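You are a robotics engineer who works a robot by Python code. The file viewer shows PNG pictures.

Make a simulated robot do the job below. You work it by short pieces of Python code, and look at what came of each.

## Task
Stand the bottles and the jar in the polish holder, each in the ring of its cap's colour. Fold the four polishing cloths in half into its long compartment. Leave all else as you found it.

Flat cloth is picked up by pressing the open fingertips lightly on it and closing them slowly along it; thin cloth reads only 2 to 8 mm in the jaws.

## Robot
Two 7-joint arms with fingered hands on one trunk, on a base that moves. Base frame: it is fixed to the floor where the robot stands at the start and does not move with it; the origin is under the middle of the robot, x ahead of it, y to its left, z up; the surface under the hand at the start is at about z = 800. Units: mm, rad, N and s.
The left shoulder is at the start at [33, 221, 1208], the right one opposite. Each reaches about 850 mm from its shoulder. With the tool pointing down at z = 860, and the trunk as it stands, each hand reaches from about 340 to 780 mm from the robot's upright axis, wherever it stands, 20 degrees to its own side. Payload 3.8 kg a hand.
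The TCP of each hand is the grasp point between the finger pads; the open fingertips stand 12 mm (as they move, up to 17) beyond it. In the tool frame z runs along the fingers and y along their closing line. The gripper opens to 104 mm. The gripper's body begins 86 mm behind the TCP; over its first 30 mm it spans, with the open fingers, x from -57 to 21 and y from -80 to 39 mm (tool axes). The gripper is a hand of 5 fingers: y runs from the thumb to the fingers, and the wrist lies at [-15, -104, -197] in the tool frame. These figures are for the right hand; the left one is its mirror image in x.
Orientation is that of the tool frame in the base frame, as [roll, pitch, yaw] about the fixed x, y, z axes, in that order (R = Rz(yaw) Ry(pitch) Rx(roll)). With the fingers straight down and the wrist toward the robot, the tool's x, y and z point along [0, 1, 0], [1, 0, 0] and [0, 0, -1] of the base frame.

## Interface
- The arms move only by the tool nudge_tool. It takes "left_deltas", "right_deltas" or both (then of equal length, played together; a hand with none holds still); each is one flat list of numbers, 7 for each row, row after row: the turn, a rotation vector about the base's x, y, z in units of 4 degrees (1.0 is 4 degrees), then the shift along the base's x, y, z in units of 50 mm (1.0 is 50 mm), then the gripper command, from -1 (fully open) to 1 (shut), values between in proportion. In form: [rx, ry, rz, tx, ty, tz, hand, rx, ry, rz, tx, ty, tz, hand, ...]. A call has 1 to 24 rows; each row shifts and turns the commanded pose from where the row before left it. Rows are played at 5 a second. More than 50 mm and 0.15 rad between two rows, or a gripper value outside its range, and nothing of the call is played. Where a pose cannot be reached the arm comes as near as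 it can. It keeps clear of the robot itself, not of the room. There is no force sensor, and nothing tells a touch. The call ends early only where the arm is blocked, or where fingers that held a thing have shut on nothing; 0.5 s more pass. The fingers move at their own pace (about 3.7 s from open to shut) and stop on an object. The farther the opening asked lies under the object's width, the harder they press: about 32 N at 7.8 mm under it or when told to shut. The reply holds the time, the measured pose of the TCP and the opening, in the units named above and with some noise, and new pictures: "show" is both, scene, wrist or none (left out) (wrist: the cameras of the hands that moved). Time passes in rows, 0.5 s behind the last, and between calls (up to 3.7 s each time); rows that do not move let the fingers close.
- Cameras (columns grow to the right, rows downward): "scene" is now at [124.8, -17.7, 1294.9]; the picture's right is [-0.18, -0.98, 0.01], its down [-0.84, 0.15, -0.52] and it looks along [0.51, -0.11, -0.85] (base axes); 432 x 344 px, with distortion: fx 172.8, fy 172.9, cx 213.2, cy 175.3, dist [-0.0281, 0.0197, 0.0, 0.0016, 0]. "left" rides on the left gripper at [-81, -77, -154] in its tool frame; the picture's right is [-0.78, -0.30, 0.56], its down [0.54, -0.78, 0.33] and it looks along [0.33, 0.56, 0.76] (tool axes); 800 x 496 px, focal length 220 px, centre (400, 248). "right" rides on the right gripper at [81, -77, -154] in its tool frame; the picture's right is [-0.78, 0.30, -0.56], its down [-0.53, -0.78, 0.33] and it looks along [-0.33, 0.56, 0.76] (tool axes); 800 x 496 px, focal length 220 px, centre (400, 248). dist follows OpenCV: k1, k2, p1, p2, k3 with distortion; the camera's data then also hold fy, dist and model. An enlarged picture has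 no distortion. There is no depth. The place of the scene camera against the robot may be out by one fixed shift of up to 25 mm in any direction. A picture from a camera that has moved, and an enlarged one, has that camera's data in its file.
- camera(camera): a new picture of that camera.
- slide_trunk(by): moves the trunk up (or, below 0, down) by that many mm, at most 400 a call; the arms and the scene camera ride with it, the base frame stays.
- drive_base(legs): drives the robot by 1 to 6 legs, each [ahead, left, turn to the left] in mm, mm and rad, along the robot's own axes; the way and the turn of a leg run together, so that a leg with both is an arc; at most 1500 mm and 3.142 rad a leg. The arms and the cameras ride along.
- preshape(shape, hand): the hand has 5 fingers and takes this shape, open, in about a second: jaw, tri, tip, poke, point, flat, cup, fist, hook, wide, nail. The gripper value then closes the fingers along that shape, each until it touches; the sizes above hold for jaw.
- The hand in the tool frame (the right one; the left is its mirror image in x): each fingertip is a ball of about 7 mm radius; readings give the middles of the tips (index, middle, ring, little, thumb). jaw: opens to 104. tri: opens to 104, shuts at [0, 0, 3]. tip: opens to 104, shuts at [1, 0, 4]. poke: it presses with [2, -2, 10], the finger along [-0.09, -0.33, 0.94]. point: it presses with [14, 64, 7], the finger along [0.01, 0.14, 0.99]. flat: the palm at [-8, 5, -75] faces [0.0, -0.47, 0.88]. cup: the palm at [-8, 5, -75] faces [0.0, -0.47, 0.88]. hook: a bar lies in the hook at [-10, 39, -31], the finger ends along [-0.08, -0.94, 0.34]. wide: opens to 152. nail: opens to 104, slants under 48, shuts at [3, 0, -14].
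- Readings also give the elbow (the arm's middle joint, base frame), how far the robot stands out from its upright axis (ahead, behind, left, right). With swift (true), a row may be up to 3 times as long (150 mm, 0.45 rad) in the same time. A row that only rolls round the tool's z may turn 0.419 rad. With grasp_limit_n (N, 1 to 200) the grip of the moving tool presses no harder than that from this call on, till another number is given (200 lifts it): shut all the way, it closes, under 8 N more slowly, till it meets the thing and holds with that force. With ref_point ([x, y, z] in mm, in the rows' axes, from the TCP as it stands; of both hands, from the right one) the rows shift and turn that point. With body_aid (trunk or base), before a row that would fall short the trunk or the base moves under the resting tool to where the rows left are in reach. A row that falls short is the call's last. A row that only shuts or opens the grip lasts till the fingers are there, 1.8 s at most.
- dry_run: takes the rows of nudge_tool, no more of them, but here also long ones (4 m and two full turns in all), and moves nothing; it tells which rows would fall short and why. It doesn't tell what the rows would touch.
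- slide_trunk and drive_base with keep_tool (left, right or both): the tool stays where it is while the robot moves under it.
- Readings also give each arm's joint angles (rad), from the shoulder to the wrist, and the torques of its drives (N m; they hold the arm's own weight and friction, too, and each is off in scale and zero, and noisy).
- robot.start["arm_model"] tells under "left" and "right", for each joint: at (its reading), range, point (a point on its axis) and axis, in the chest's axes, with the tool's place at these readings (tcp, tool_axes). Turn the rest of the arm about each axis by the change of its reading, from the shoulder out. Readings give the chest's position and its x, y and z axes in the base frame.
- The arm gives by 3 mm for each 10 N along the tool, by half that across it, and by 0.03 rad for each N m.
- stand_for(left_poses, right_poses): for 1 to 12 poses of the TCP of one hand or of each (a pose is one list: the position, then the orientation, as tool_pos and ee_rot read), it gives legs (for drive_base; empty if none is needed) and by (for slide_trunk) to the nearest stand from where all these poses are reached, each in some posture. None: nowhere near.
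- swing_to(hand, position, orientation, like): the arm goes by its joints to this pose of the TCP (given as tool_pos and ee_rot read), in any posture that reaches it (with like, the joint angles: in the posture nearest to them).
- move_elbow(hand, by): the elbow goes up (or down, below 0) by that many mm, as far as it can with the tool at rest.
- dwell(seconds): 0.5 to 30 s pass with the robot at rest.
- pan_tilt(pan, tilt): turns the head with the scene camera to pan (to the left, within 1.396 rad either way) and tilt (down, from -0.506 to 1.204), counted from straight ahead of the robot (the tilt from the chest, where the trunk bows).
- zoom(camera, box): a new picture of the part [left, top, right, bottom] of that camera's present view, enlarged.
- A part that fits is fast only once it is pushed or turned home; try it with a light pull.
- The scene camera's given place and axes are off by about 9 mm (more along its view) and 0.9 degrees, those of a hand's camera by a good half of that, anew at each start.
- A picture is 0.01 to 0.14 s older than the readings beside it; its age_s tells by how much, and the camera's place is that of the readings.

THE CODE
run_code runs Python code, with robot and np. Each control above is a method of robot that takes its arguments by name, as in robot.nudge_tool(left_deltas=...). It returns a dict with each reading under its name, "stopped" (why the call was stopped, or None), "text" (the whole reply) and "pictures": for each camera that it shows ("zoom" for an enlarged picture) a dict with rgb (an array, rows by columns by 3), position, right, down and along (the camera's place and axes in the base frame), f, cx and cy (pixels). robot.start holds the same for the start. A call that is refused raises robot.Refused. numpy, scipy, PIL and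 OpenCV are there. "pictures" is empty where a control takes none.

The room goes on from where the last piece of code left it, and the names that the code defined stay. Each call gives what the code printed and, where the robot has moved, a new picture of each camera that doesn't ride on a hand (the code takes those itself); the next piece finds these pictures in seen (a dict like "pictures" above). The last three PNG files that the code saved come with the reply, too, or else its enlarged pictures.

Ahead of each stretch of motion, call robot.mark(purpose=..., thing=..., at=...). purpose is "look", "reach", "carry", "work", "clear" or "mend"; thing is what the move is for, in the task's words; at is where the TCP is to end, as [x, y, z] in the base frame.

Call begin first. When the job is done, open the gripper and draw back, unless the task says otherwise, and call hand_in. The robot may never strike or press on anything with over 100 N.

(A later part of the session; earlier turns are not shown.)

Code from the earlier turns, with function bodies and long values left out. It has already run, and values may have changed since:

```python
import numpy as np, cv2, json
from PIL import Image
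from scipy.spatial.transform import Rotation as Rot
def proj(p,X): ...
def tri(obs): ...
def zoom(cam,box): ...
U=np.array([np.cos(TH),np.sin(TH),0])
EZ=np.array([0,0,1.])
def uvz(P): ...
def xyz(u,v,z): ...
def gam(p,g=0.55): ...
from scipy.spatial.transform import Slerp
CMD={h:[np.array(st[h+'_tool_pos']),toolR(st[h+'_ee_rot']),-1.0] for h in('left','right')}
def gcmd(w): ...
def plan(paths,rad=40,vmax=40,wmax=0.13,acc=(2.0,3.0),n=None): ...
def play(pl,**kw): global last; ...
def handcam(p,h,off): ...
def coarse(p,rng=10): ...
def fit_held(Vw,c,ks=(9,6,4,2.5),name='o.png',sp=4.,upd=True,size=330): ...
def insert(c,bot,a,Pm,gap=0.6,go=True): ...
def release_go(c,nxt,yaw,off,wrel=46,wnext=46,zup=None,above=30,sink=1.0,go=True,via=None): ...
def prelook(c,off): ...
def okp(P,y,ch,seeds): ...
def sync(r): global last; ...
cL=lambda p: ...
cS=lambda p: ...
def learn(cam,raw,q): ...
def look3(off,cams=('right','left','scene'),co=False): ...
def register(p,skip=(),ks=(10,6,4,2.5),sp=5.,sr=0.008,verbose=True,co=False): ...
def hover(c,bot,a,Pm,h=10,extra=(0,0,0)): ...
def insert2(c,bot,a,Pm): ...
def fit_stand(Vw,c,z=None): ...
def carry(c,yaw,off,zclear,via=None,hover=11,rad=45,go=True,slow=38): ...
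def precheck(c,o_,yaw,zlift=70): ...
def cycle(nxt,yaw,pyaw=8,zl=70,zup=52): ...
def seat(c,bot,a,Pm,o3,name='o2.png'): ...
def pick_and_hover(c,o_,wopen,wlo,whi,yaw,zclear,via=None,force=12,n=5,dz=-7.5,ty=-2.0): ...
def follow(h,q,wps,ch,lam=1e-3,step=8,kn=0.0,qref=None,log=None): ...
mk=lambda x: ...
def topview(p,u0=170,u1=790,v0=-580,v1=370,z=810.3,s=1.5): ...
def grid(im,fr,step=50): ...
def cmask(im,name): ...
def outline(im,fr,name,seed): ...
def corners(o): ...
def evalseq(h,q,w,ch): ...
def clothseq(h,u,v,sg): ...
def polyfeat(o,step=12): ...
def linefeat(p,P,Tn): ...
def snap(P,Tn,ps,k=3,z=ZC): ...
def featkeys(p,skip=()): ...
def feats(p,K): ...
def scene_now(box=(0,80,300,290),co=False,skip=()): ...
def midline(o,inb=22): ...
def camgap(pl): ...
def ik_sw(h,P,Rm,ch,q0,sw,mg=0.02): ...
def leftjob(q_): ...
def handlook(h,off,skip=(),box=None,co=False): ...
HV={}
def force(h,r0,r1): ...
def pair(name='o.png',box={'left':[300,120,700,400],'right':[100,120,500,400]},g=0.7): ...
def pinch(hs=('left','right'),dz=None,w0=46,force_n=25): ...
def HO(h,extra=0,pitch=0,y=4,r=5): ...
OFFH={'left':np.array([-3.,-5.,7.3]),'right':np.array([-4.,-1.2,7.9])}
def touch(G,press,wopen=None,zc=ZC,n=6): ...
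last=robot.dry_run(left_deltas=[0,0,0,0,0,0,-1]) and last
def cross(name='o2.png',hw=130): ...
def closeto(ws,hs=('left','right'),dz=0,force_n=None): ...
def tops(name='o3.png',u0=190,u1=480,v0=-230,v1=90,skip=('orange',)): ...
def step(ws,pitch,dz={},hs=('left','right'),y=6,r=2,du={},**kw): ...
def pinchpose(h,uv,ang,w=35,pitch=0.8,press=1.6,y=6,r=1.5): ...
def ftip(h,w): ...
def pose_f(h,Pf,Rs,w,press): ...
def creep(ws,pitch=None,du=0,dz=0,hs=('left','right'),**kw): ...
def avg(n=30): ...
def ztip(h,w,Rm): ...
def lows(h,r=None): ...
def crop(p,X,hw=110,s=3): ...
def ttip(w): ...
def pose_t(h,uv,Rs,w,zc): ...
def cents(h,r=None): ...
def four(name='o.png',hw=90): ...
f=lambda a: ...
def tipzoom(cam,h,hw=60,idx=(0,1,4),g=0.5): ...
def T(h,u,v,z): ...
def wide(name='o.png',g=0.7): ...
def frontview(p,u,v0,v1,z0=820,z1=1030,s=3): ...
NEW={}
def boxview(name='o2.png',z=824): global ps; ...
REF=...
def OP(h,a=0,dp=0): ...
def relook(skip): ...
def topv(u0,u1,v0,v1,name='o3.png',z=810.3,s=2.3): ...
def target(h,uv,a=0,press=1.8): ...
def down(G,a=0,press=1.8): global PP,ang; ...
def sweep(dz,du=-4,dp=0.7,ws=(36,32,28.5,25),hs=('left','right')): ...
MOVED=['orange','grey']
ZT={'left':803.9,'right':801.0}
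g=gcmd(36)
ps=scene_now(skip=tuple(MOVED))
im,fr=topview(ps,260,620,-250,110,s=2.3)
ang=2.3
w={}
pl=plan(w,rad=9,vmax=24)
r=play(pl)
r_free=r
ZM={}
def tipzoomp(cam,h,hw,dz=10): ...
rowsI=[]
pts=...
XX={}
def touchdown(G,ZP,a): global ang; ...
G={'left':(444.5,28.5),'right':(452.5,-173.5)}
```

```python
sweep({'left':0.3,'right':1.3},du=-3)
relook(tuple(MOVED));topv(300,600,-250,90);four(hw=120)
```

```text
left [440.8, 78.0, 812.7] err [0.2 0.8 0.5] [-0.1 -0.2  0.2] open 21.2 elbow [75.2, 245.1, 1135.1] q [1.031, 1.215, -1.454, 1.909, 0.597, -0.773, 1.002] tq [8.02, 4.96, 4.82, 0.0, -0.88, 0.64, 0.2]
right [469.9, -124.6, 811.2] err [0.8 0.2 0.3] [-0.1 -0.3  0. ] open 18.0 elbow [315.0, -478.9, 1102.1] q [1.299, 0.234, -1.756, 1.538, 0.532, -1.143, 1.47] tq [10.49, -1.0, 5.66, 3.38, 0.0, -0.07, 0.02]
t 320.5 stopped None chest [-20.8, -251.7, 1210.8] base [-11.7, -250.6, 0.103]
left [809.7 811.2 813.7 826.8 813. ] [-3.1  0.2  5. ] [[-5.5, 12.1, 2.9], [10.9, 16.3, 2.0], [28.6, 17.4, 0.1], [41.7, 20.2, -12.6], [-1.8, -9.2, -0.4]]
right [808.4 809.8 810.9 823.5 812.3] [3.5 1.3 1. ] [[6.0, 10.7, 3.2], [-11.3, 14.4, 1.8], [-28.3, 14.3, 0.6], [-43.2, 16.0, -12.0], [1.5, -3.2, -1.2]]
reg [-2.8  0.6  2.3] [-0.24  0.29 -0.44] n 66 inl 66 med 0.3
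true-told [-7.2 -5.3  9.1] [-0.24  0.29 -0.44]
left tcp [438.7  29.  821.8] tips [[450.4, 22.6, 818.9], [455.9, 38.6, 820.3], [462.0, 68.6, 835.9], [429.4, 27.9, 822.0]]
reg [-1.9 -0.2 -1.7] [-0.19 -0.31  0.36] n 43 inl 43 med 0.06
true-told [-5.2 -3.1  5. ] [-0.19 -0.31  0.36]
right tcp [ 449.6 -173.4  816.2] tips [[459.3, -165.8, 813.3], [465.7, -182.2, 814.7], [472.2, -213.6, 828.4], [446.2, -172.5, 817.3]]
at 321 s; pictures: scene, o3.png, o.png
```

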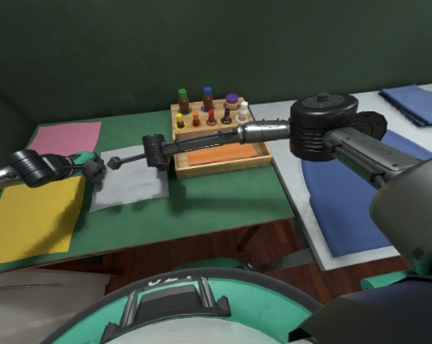

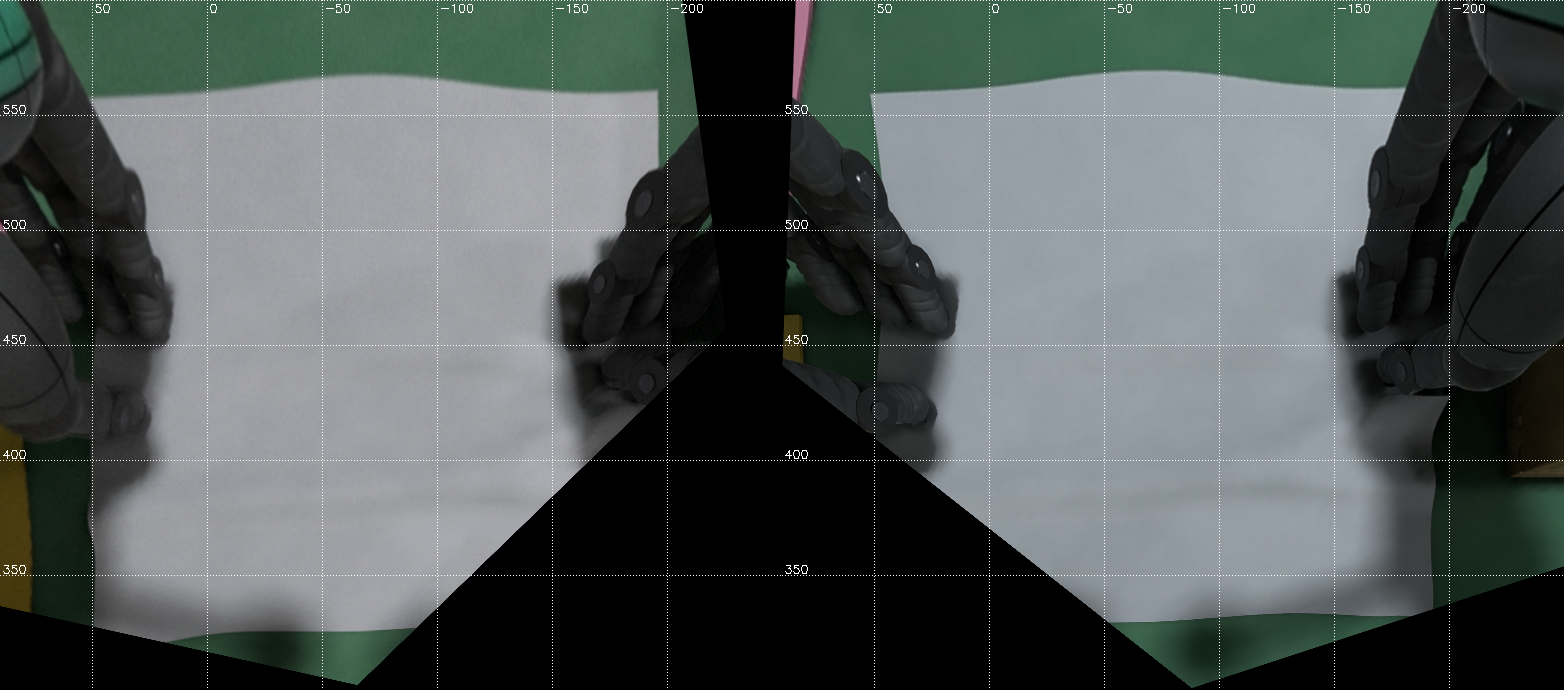

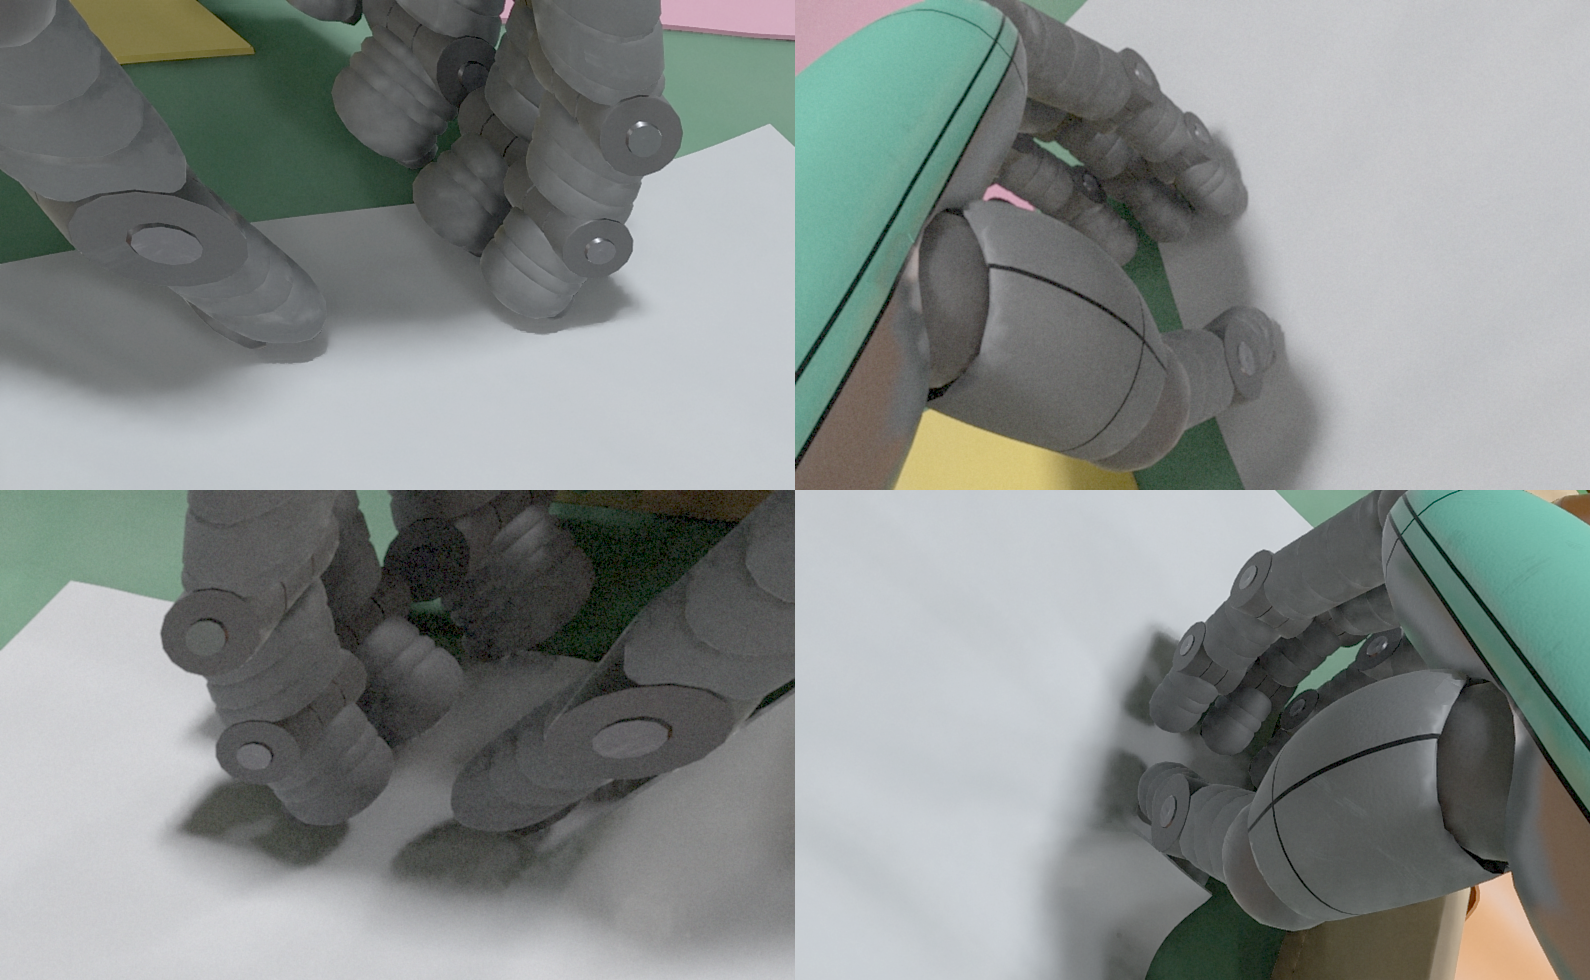

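```python
g=gcmd(36);g0=gcmd(25);seq={}
REF['left'].update(p=1.4,r=-1.3);REF['right'].update(p=1.6,r=0.3)
P0,R0,_=CMD['right'];R1=OP('right',ang)
seq['right']=[(P0+U*du+EZ*dz,R_,gg) for du,dz,R_,gg in((1,-1.3,R0,g0),(6,-1.3,R0,g0),(12,-1.3,R0,g0),(17,-1.3,R0,g0),(19,-1,R0,g0),(18,6,R0,gcmd(28.5)),(15,12,R1,g),(10,12,R1,g),(7,12,R1,g),(6,12,R1,g))]
P0,R0,_=CMD['left'];R1=OP('left',ang)
seq['left']=[(P0+U*du+EZ*dz,R_,gg) for du,dz,R_,gg in((0,0,R0,g0),(1.5,0,R0,g0),(4,0,R0,g0),(6,0,R0,g0),(7,0,R0,g0),(6,7,R0,gcmd(28.5)),(4,11,R1,g),(2,11,R1,g),(1,11,R1,g),(0,11,R1,g))]
print(camgap(seq))
robot.mark(purpose='mend',thing='grey polishing cloth',at=[float(x) for x in seq['right'][-1][0]])
r=play(seq,grasp_limit_n=6)
if r['stopped']: sync(r)
r_free=r
relook(tuple(MOVED));topv(300,600,-250,90);four(hw=150)
```

```text
[52, 52, 53, 53, 54, 54, 55, 54, 54, 54]
right [474.6, -124.3, 823.1] err [-0.4 -0.1  0.2] [ 0.1 -0.1  0.1] open 34.4 elbow [317.1, -481.1, 1109.0] q [1.321, 0.239, -1.751, 1.55, 0.548, -1.15, 1.464] tq [11.95, -0.96, 7.43, 2.28, -0.69, 0.03, 0.06]
left [441.5, 77.5, 822.7] err [ 0.9  0.3 -0.5] [-0.2 -0.1  0.2] open 35.4 elbow [71.0, 247.1, 1139.1] q [1.033, 1.234, -1.44, 1.932, 0.604, -0.77, 1.004] tq [8.42, 5.51, 5.88, 0.39, -0.8, 0.53, 0.16]
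t 323.3 stopped None chest [-20.9, -251.7, 1211.0] base [-11.7, -250.6, 0.103]
reg [-1.3  0.1  1.2] [-0.09  0.26 -0.29] n 69 inl 67 med 0.27
true-told [-5.8 -5.3  8.2] [-0.09  0.26 -0.29]
left tcp [440.8  28.4 830.9] tips [[465.2, 21.5, 827.5], [466.6, 37.0, 828.0], [470.9, 68.6, 844.0], [414.3, 29.8, 828.0]]
reg [-1.5 -0.5 -2.6] [-0.15 -0.31  0.48] n 49 inl 49 med 0.09
true-told [-4.7 -3.   4.1] [-0.15 -0.31  0.48]
right tcp [ 454.8 -173.6  827.2] tips [[478.9, -164.7, 824.9], [481.5, -180.0, 824.3], [488.4, -211.9, 839.4], [429.6, -178.1, 823.6]]
at 323 s; pictures: scene, o3.png, o.png
```

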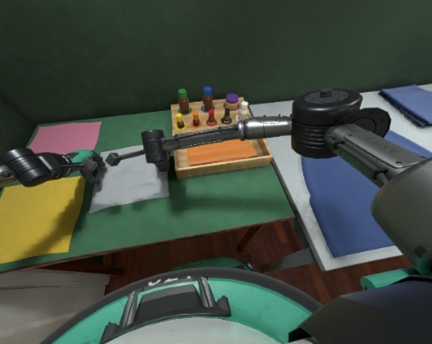

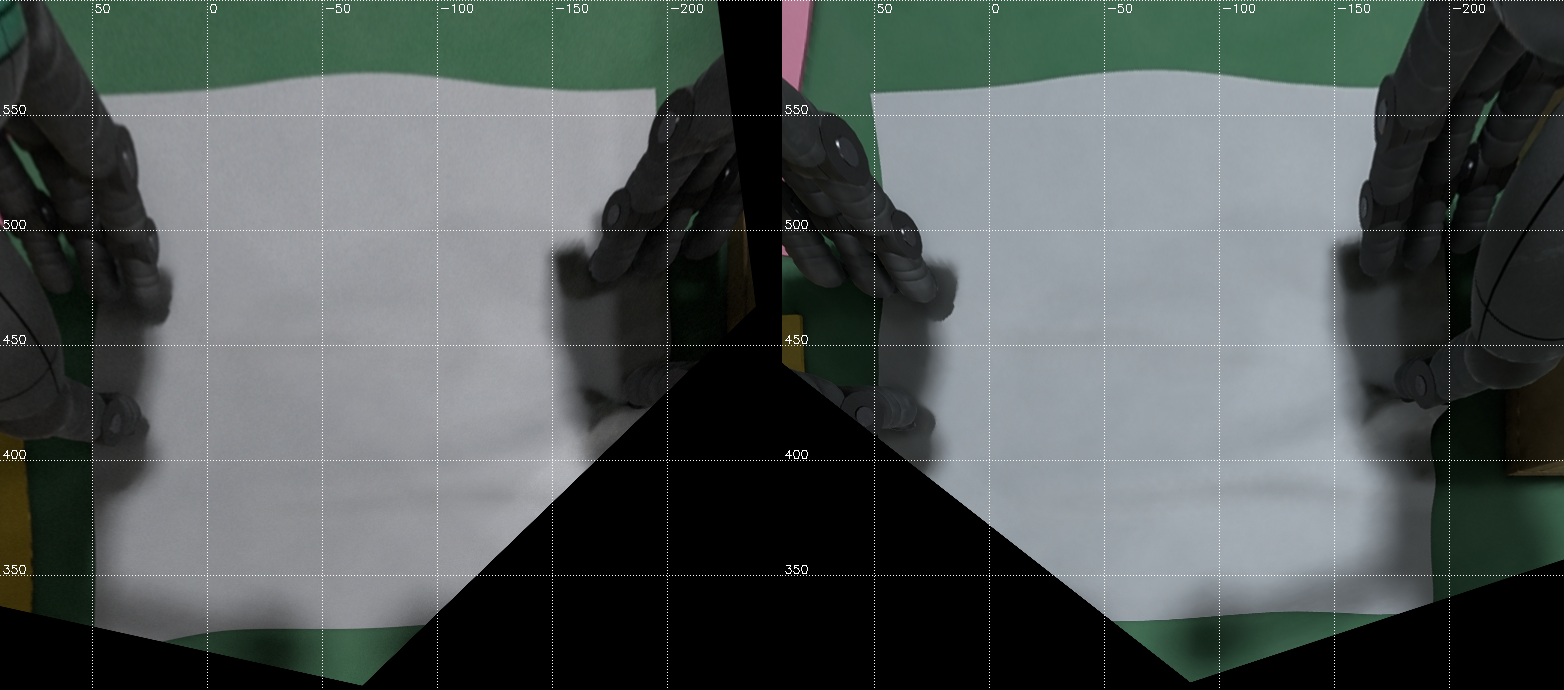

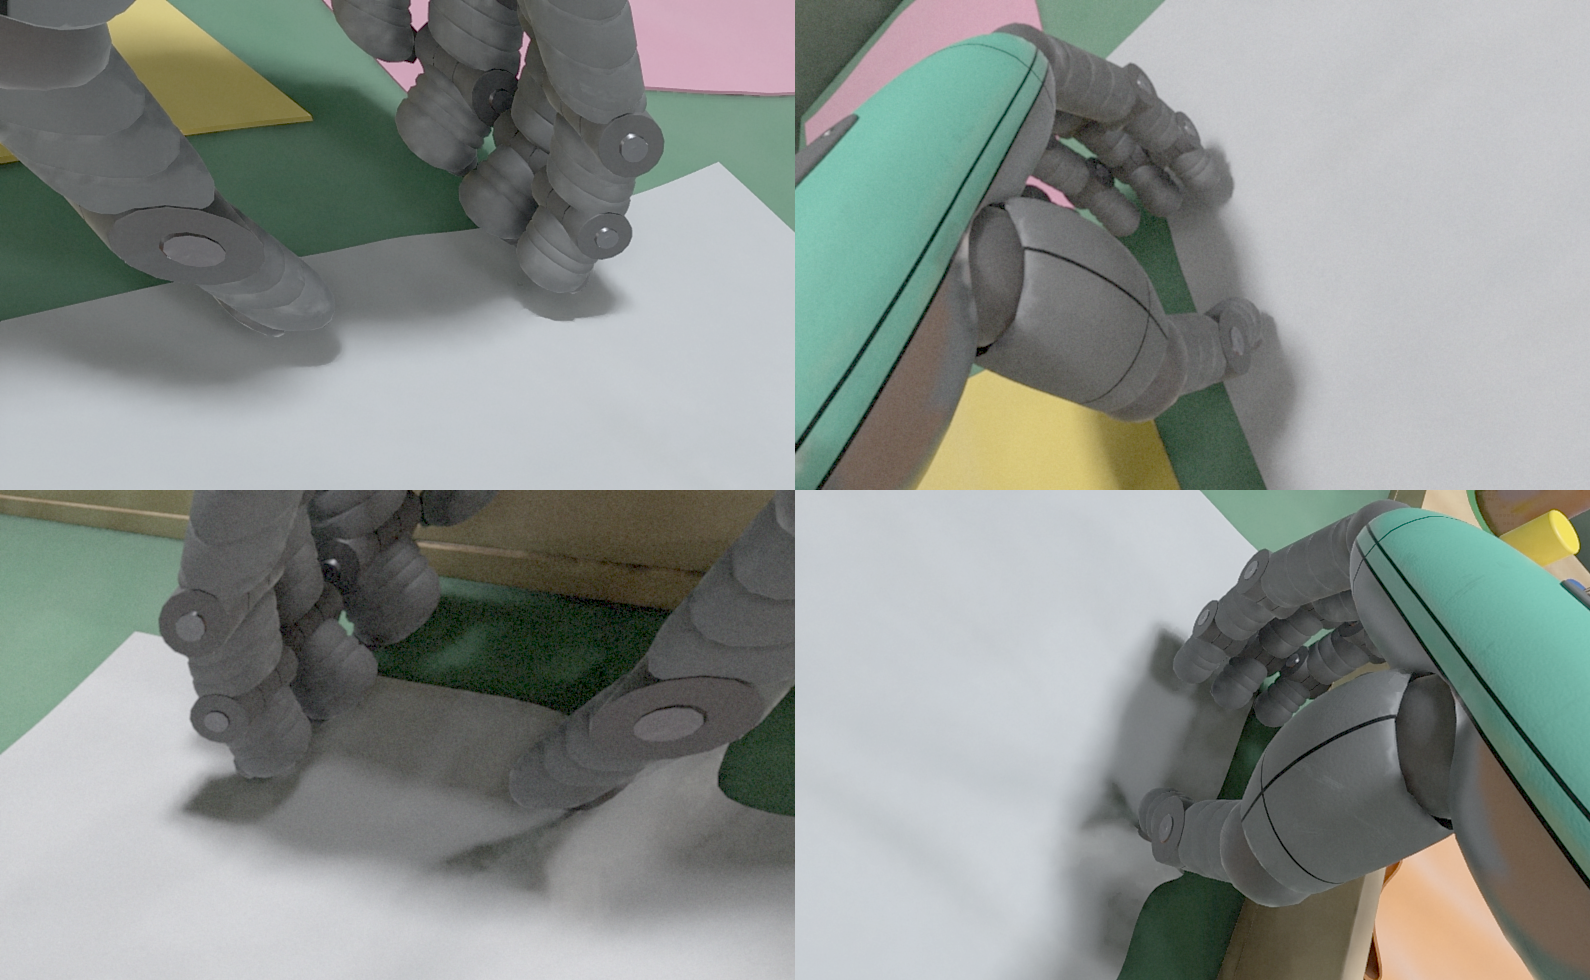

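```python
OFFH['left']=np.array([-5.0,-5.0,7.6]);OFFH['right']=np.array([-4.7,-3.0,4.5])
REF['left'].update(p=0.9,r=-1.3);ang=1.0
P0,R0,_=CMD['left'];P=xyz(437.5,28.5,0)-OFFH['left'];P[2]=811.4;Rs=OP('left',ang);d=P0[2]-P[2]
seq={'left':[(np.r_[(P0+(P-P0)*t)[:2],P[2]+d*k],Rs,g) for t,k in((0.3,1),(0.6,0.95),(0.9,0.9),(1,0.8),(1,0.7),(1,0.55),(1,0.4),(1,0.25),(1,0.12),(1,0.04),(1,0))]}
P0,R0,_=CMD['right'];Pf=P0+R0@ftip('right',35);ZT['right']=802.3;s=[]
for p,du,pr in((-3,0,-9),(-7,0,-5),(-10,0,-1),(-10,0,1.8),(-10,1,2.2),(-10,5,2.2),(-10,10,2.2),(-10,15,2.2),(-10,19,2.2),(-10,20,2.2),(-10,20,-4)):
    Rs=HO('right',ang,p,y=7.5,r=0.8);s.append((pose_f('right',Pf+U*du,Rs,35,pr),Rs,g))
seq['right']=s;print(camgap(seq))
robot.mark(purpose='mend',thing='grey polishing cloth',at=[float(x) for x in seq['right'][-1][0]])
r=play(seq)
if r['stopped']: sync(r)
for h in G: print(h,cents(h),force(h,r_free,r).round(1),r[h+'_fingertips'])
relook(tuple(MOVED));topv(300,600,-250,90);four(hw=150)
```

```text
[59, 64, 70, 70, 71, 74, 78, 82, 85, 86, 88]
left [437.9, 77.3, 814.4] err [0.4 0.3 3. ] [-0.2 -0.1  0.1] open 38.0 elbow [71.0, 247.1, 1137.0] q [1.021, 1.23, -1.445, 1.916, 0.611, -0.745, 0.977] tq [6.39, 5.27, 3.6, -0.74, -0.54, 0.28, 0.11]
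right [495.5, -121.6, 821.2] err [-0.5 -0.  -0.3] [ 0.3 -0.   0. ] open 35.6 elbow [317.9, -455.0, 1111.0] q [1.323, 0.154, -1.656, 1.297, 0.848, -1.131, 1.192] tq [12.65, -0.77, 7.17, 1.4, -0.44, 0.19, 0.03]
t 326.1 stopped None chest [-21.4, -252.1, 1210.8] base [-11.6, -250.6, 0.103]
left [810.6 811.2 815.3 827.3 811.1] [-1.4 -0.   6.5] [[-5.0, 24.8, 4.0], [10.6, 25.0, 3.8], [28.0, 25.3, 0.0], [42.7, 27.2, -11.6], [0.6, -26.8, 2.9]]
right [813.  812.7 816.8 827.5 822.6] [-0.2 -0.3  0.4] [[5.9, 26.7, 4.0], [-11.7, 25.4, 4.2], [-27.9, 24.9, -0.2], [-43.2, 27.2, -11.7], [-0.3, -25.7, 2.9]]
reg [-2.1  0.4  0.9] [-0.07  0.17 -0.39] n 60 inl 59 med 0.17
true-told [-7.  -5.3  8.2] [-0.07  0.17 -0.39]
left tcp [436.   28.6 822.6] tips [[460.2, 21.2, 818.9], [462.0, 36.7, 819.4], [467.1, 68.1, 835.5], [409.4, 32.0, 819.2]]
reg [0.2 0.  0.3] [-0.33 -0.06  0.17] n 16 inl 16 med 0.11
true-told [-4.2 -3.7  5.3] [-0.33 -0.06  0.17]
right tcp [ 476.4 -173.7  826.5] tips [[500.8, -164.0, 818.0], [502.1, -181.6, 817.7], [511.2, -212.4, 832.5], [450.9, -177.8, 828.0]]
at 326 s; pictures: scene, o3.png, o.png
```

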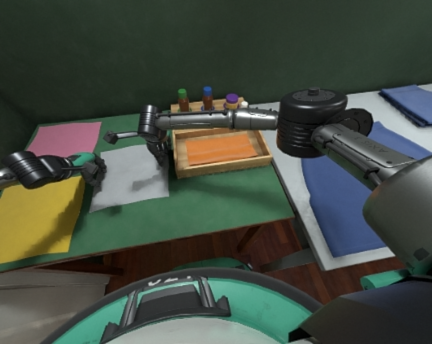

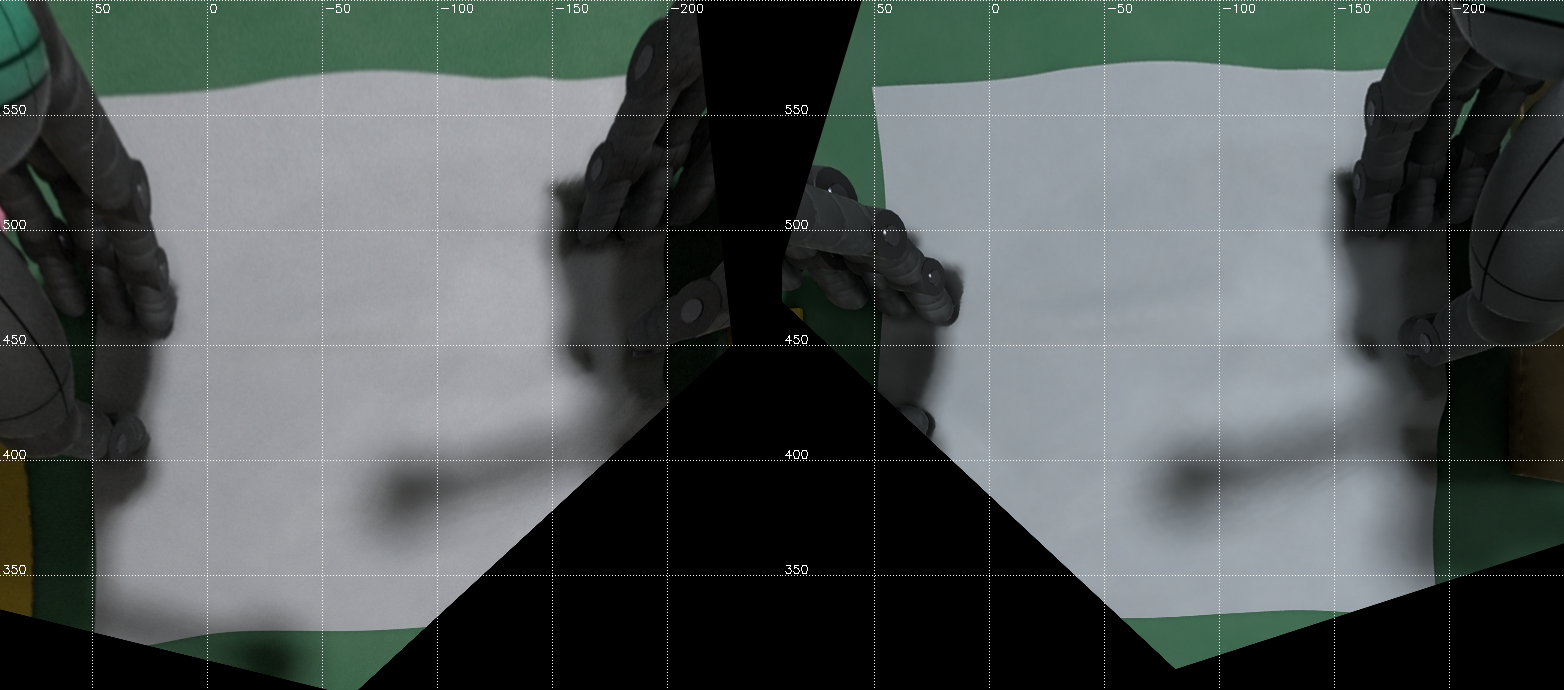

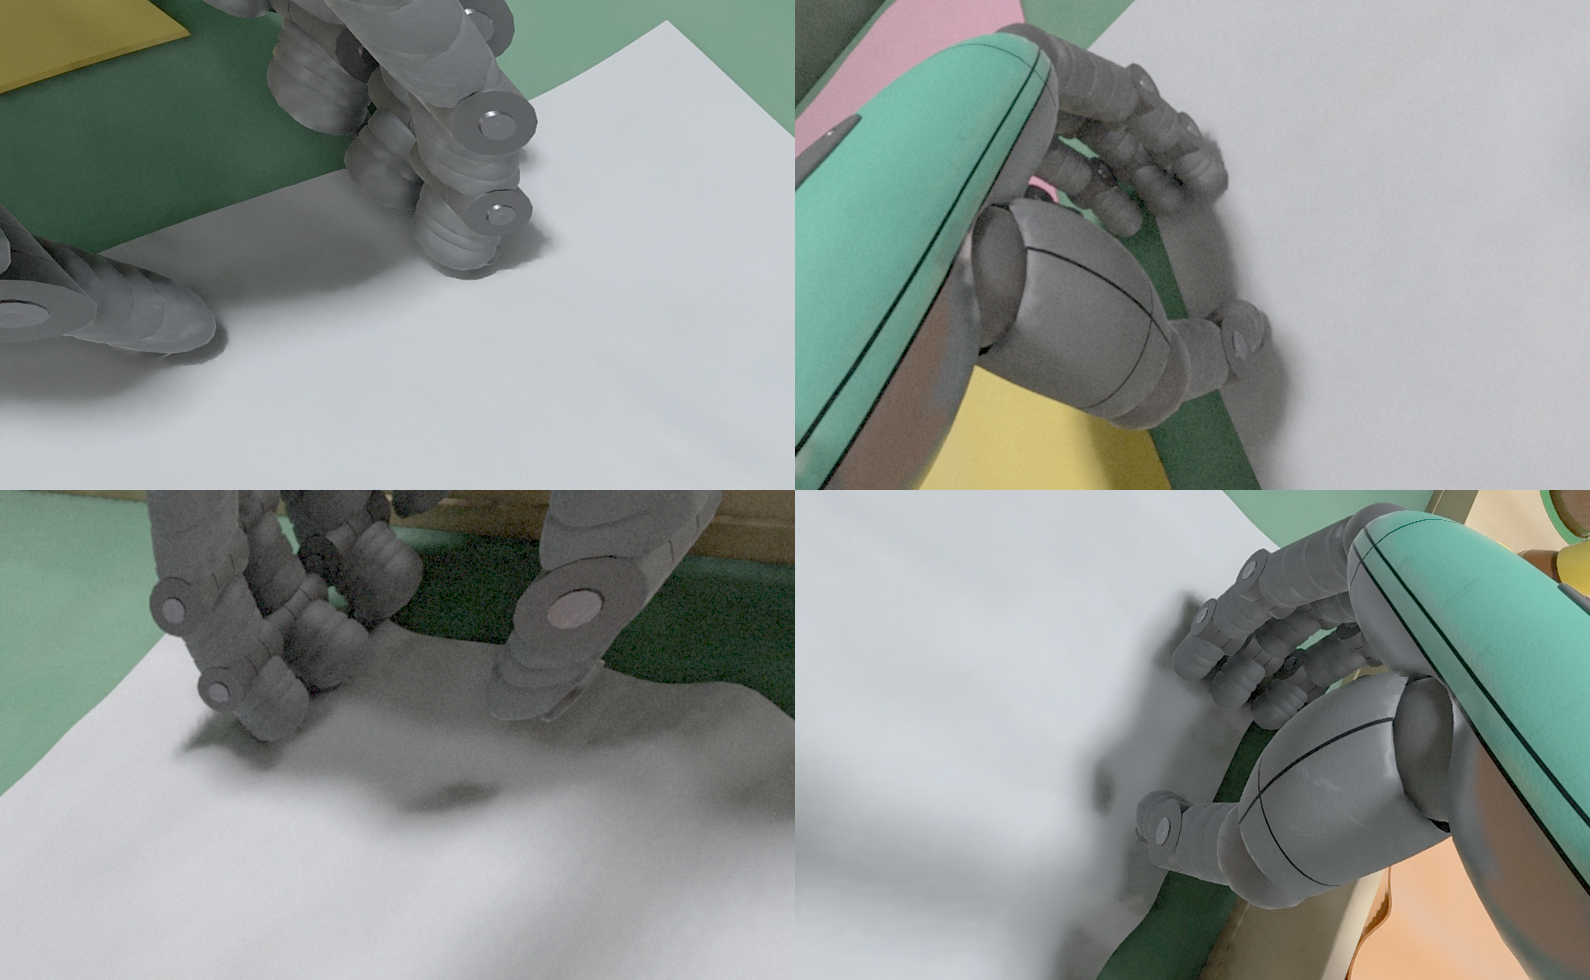

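```python
P0,R0,_=CMD['right'];R1=OP('right',ang);P=xyz(450,-173.5,0)-OFFH['right'];P[2]=813.6+9;sl=Slerp([0,1],Rot.from_matrix([R0,R1]))
ts=(0.1,0.3,0.55,0.8,0.95,1)
seq={'right':[(P0+(P-P0)*t+[0,0,5*(1-t)],sl(t).as_matrix(),g) for t in ts]}
P0,R0,_=CMD['left'];seq['left']=[(P0,R0,gcmd(28)) for t in ts]
print(camgap(seq))
robot.mark(purpose='reach',thing='grey polishing cloth',at=[float(x) for x in P0])
r=play(seq,grasp_limit_n=6)
if r['stopped']: sync(r)
for h in G: print(h,cents(h),force(h,r_free,r).round(1),r[h+'_fingertips'])
relook(tuple(MOVED));topv(300,600,-250,90);four(hw=120)
```

```text
[85, 76, 66, 58, 56, 55]
right [469.2, -124.8, 822.3] err [-0.6 -0.1 -0.3] [ 0.2  0.1 -0. ] open 34.8 elbow [317.1, -480.0, 1106.0] q [1.314, 0.236, -1.747, 1.562, 0.539, -1.178, 1.491] tq [11.8, -1.22, 7.63, 2.21, -0.67, 0.03, 0.02]
left [438.4, 76.7, 813.6] err [ 0.9 -0.3  2.2] [-0.2 -0.2  0.2] open 24.6 elbow [71.0, 247.1, 1137.0] q [1.019, 1.23, -1.445, 1.916, 0.604, -0.744, 0.981] tq [6.92, 4.74, 4.41, -0.39, -0.41, 0.16, 0.09]
t 328.0 stopped None chest [-21.3, -252.2, 1210.8] base [-11.7, -250.6, 0.103]
left [810.6 811.  814.3 826.8 811.9] [0.4 0.  3.9] [[-5.2, 16.2, 3.1], [12.0, 16.5, 3.1], [27.8, 13.5, 0.1], [42.9, 15.2, -12.1], [0.0, -19.0, 1.4]]
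right [819.  818.9 823.1 834.6 818.5] [ 0.2  0.1 -0.2] [[5.6, 25.5, 4.2], [-11.7, 25.4, 4.2], [-27.9, 24.9, -0.2], [-43.2, 27.2, -11.7], [-0.3, -25.7, 2.9]]
reg [0.7 1.  0.7] [-0.08  0.26 -0.36] n 59 inl 59 med 0.2
true-told [-4.5 -4.7  7.8] [-0.08  0.26 -0.36]
left tcp [438.9  28.3 821.4] tips [[454.6, 21.6, 818.5], [456.6, 38.7, 818.9], [458.1, 69.3, 834.6], [420.1, 30.3, 819.7]]
reg [-1.  -0.2 -1.1] [-0.15 -0.35  0.45] n 49 inl 49 med 0.1
true-told [-4.3 -2.8  4.1] [-0.15 -0.35  0.45]
right tcp [ 449.8 -173.4  826.4] tips [[474.4, -164.2, 823.0], [476.7, -181.4, 822.8], [482.5, -212.5, 838.5], [424.5, -177.2, 822.8]]
at 328 s; pictures: scene, o3.png, o.png
```

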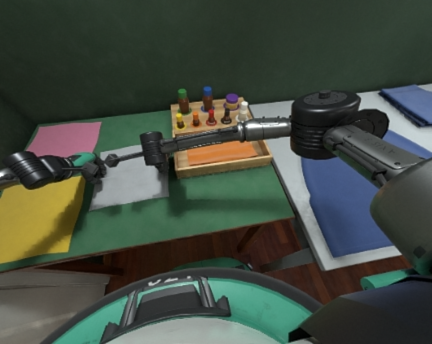

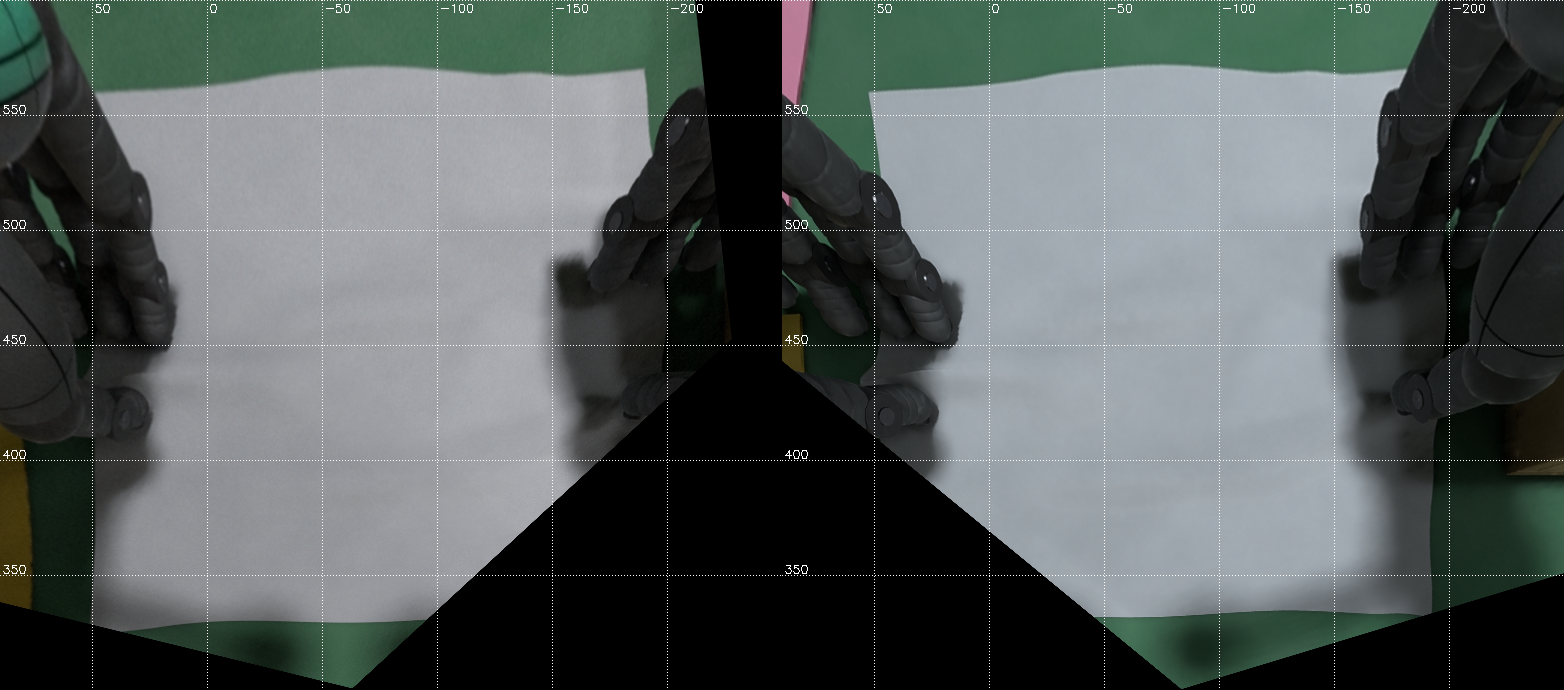

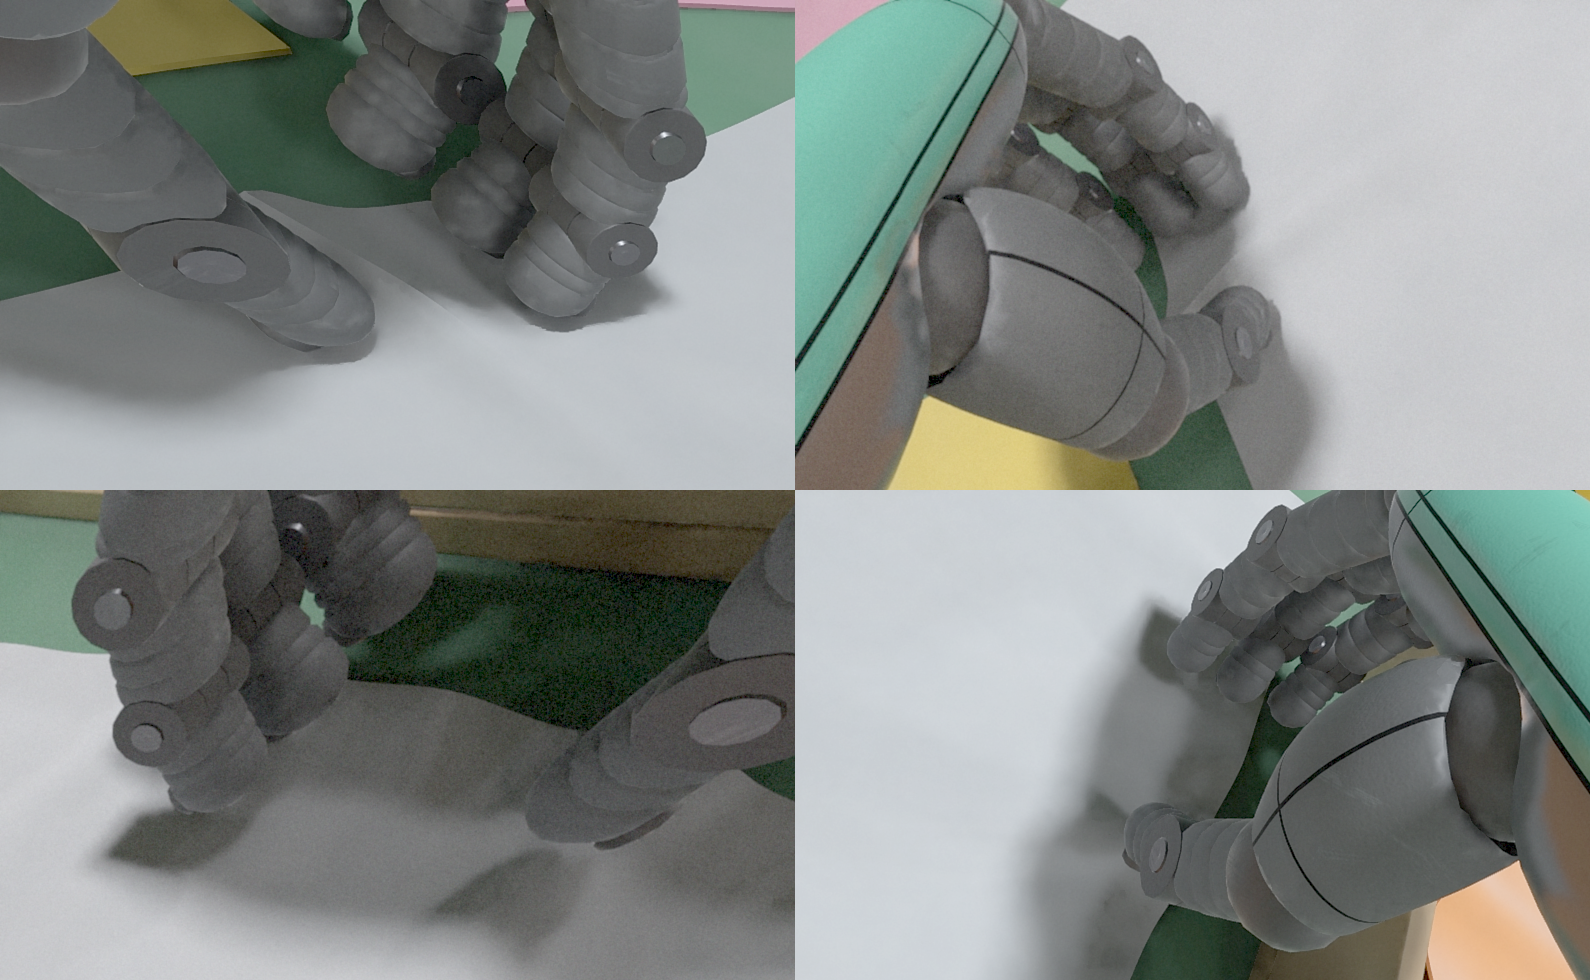

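```python
P0,R0,_=CMD['right'];P=xyz(450,-173.5,0)-OFFH['right'];P[2]=810.6;d=P0[2]-P[2]
seq={'right':[(np.r_[P[:2],P[2]+d*k],R0,g) for k in(0.85,0.6,0.35,0.15,0.04,0)]}
P0,R0,_=CMD['left'];R1=OP('left',ang,0.6);seq['left']=[(P0+[0,0,-0.3],R1,gcmd(17)) for t in range(6)]
r=play(seq,grasp_limit_n=6)
if r['stopped']: sync(r)
for h in G: print(h,cents(h),force(h,r_free,r).round(1),r[h+'_fingertips'])
relook(tuple(MOVED));topv(300,600,-250,90);four(hw=120)
```

```text
right [470.0, -124.8, 813.7] err [ 0.2 -0.1  3.1] [ 0.2  0.1 -0. ] open 35.6 elbow [315.1, -478.2, 1101.9] q [1.297, 0.23, -1.751, 1.538, 0.529, -1.162, 1.489] tq [9.01, -1.24, 4.53, 0.93, -0.19, 0.03, 0.04]
left [438.1, 76.9, 813.7] err [ 0.6 -0.1  2.6] [-0.2 -0.3  0.1] open 13.6 elbow [70.0, 247.0, 1137.3] q [1.012, 1.234, -1.443, 1.92, 0.585, -0.733, 0.995] tq [7.05, 5.69, 4.05, 0.04, -0.34, 0.09, 0.05]
t 329.7 stopped None chest [-22.0, -252.6, 1210.9] base [-11.7, -250.6, 0.103]
left [811.1 811.5 814.5 826.3 811.1] [ 2.6 -0.3  2. ] [[-6.3, 10.8, 2.8], [11.5, 11.5, 2.8], [28.3, 6.5, 0.0], [43.5, 7.2, -11.5], [-0.5, -14.4, 2.2]]
right [810.4 810.3 814.5 825.9 809.9] [-1.7 -1.6  8.6] [[5.6, 25.5, 4.2], [-11.7, 25.4, 4.2], [-27.9, 24.9, -0.2], [-43.2, 27.2, -11.7], [-0.3, -25.7, 2.9]]
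reg [0.8 0.7 0.6] [-0.04  0.25 -0.3 ] n 63 inl 59 med 0.2
true-told [-4.5 -4.8  7.8] [-0.04  0.25 -0.3 ]
left tcp [438.7  28.5 821.5] tips [[448.9, 21.1, 818.9], [451.4, 38.8, 819.3], [449.9, 70.8, 834.0], [424.4, 29.5, 818.8]]
reg [-1.4  0.3 -0.3] [-0.2  -0.29  0.3 ] n 38 inl 38 med 0.06
true-told [-5.1 -2.8  4.9] [-0.2  -0.29  0.3 ]
right tcp [ 449.9 -173.3  818.6] tips [[474.4, -164.2, 815.2], [476.7, -181.4, 815.0], [482.5, -212.5, 830.7], [424.5, -177.2, 815.1]]
at 330 s; pictures: scene, o3.png, o.png
```

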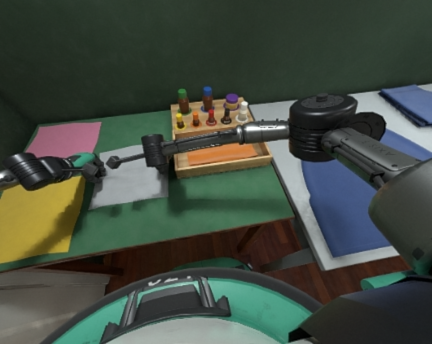

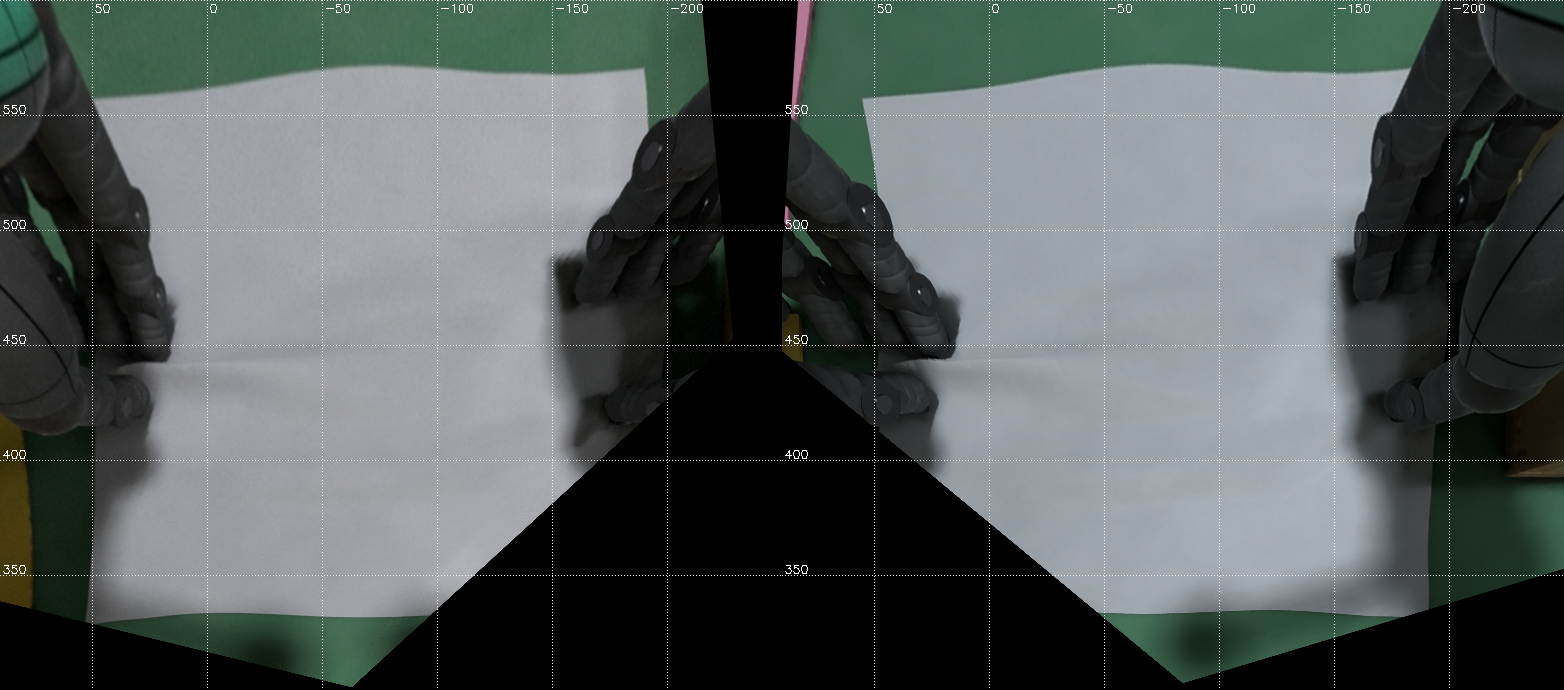

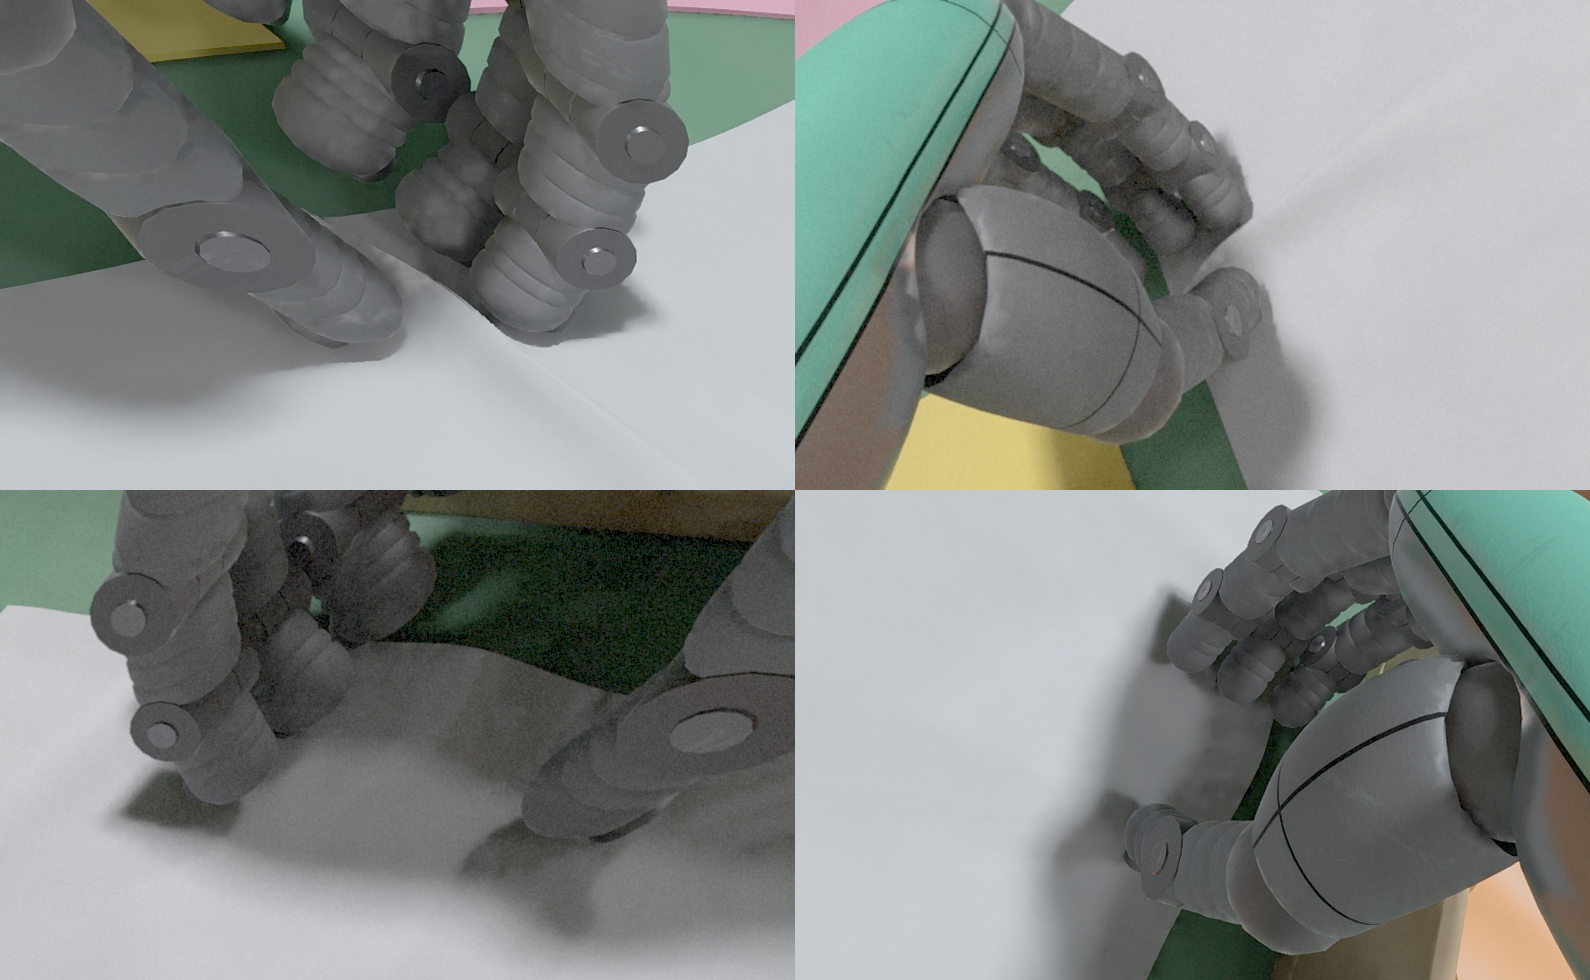

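```python
seq={'left':[(CMD['left'][0]+[0,0,0],CMD['left'][1],1.0) for t in range(2)],'right':[(CMD['right'][0],CMD['right'][1],gcmd(27)) for t in range(2)]}
r=play(seq,grasp_limit_n=6)
if r['stopped']: sync(r)
for h in G: print(h,cents(h),force(h,r_free,r).round(1),r[h+'_fingertips'])
relook(tuple(MOVED));topv(300,600,-250,90);four(hw=100)
```

```text
left [438.9, 77.3, 813.8] err [1.4 0.3 2.7] [-0.3 -0.4  0.2] open 8.4 elbow [70.0, 247.0, 1137.3] q [1.011, 1.234, -1.443, 1.918, 0.581, -0.731, 0.998] tq [6.47, 5.9, 3.4, 0.89, -0.12, -0.01, 0.08]
right [468.5, -124.7, 812.9] err [-1.3  0.   2.3] [0.1 0.3 0.1] open 25.6 elbow [315.1, -478.2, 1101.9] q [1.297, 0.229, -1.751, 1.539, 0.531, -1.162, 1.489] tq [10.22, -0.63, 6.03, -0.25, -1.09, 0.1, 0.09]
t 330.8 stopped None chest [-21.7, -252.4, 1210.9] base [-11.7, -250.6, 0.103]
left [810.4 811.  814.2 826.6 811.9] [5.5 0.2 0.7] [[-6.3, 9.7, 3.6], [10.8, 6.4, 3.2], [27.5, 4.8, 0.3], [42.9, 6.8, -11.8], [-0.7, -7.1, 1.7]]
right [810.7 810.3 813.3 825.4 810.4] [-6.  -3.   8.3] [[6.2, 15.8, 2.7], [-10.9, 19.2, 3.1], [-28.1, 15.2, -0.2], [-41.9, 17.4, -12.3], [-1.1, -19.1, 1.9]]
reg [0.4 0.6 1. ] [-0.06  0.28 -0.31] n 67 inl 65 med 0.29
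true-told [-4.9 -4.9  8.2] [-0.06  0.28 -0.31]
left tcp [439.1  28.7 822. ] tips [[448.2, 21.5, 818.6], [446.7, 38.8, 819.2], [449.8, 70.5, 834.7], [432.0, 28.7, 820.0]]
reg [-1.4  0.2 -0.3] [-0.22 -0.26  0.28] n 36 inl 36 med 0.07
true-told [-5.1 -2.9  4.9] [-0.22 -0.26  0.28]
right tcp [ 448.3 -173.2  817.8] tips [[463.1, -164.8, 815.5], [468.9, -181.2, 815.0], [471.2, -212.4, 830.1], [429.6, -176.9, 815.5]]
at 331 s; pictures: scene, o3.png, o.png
```

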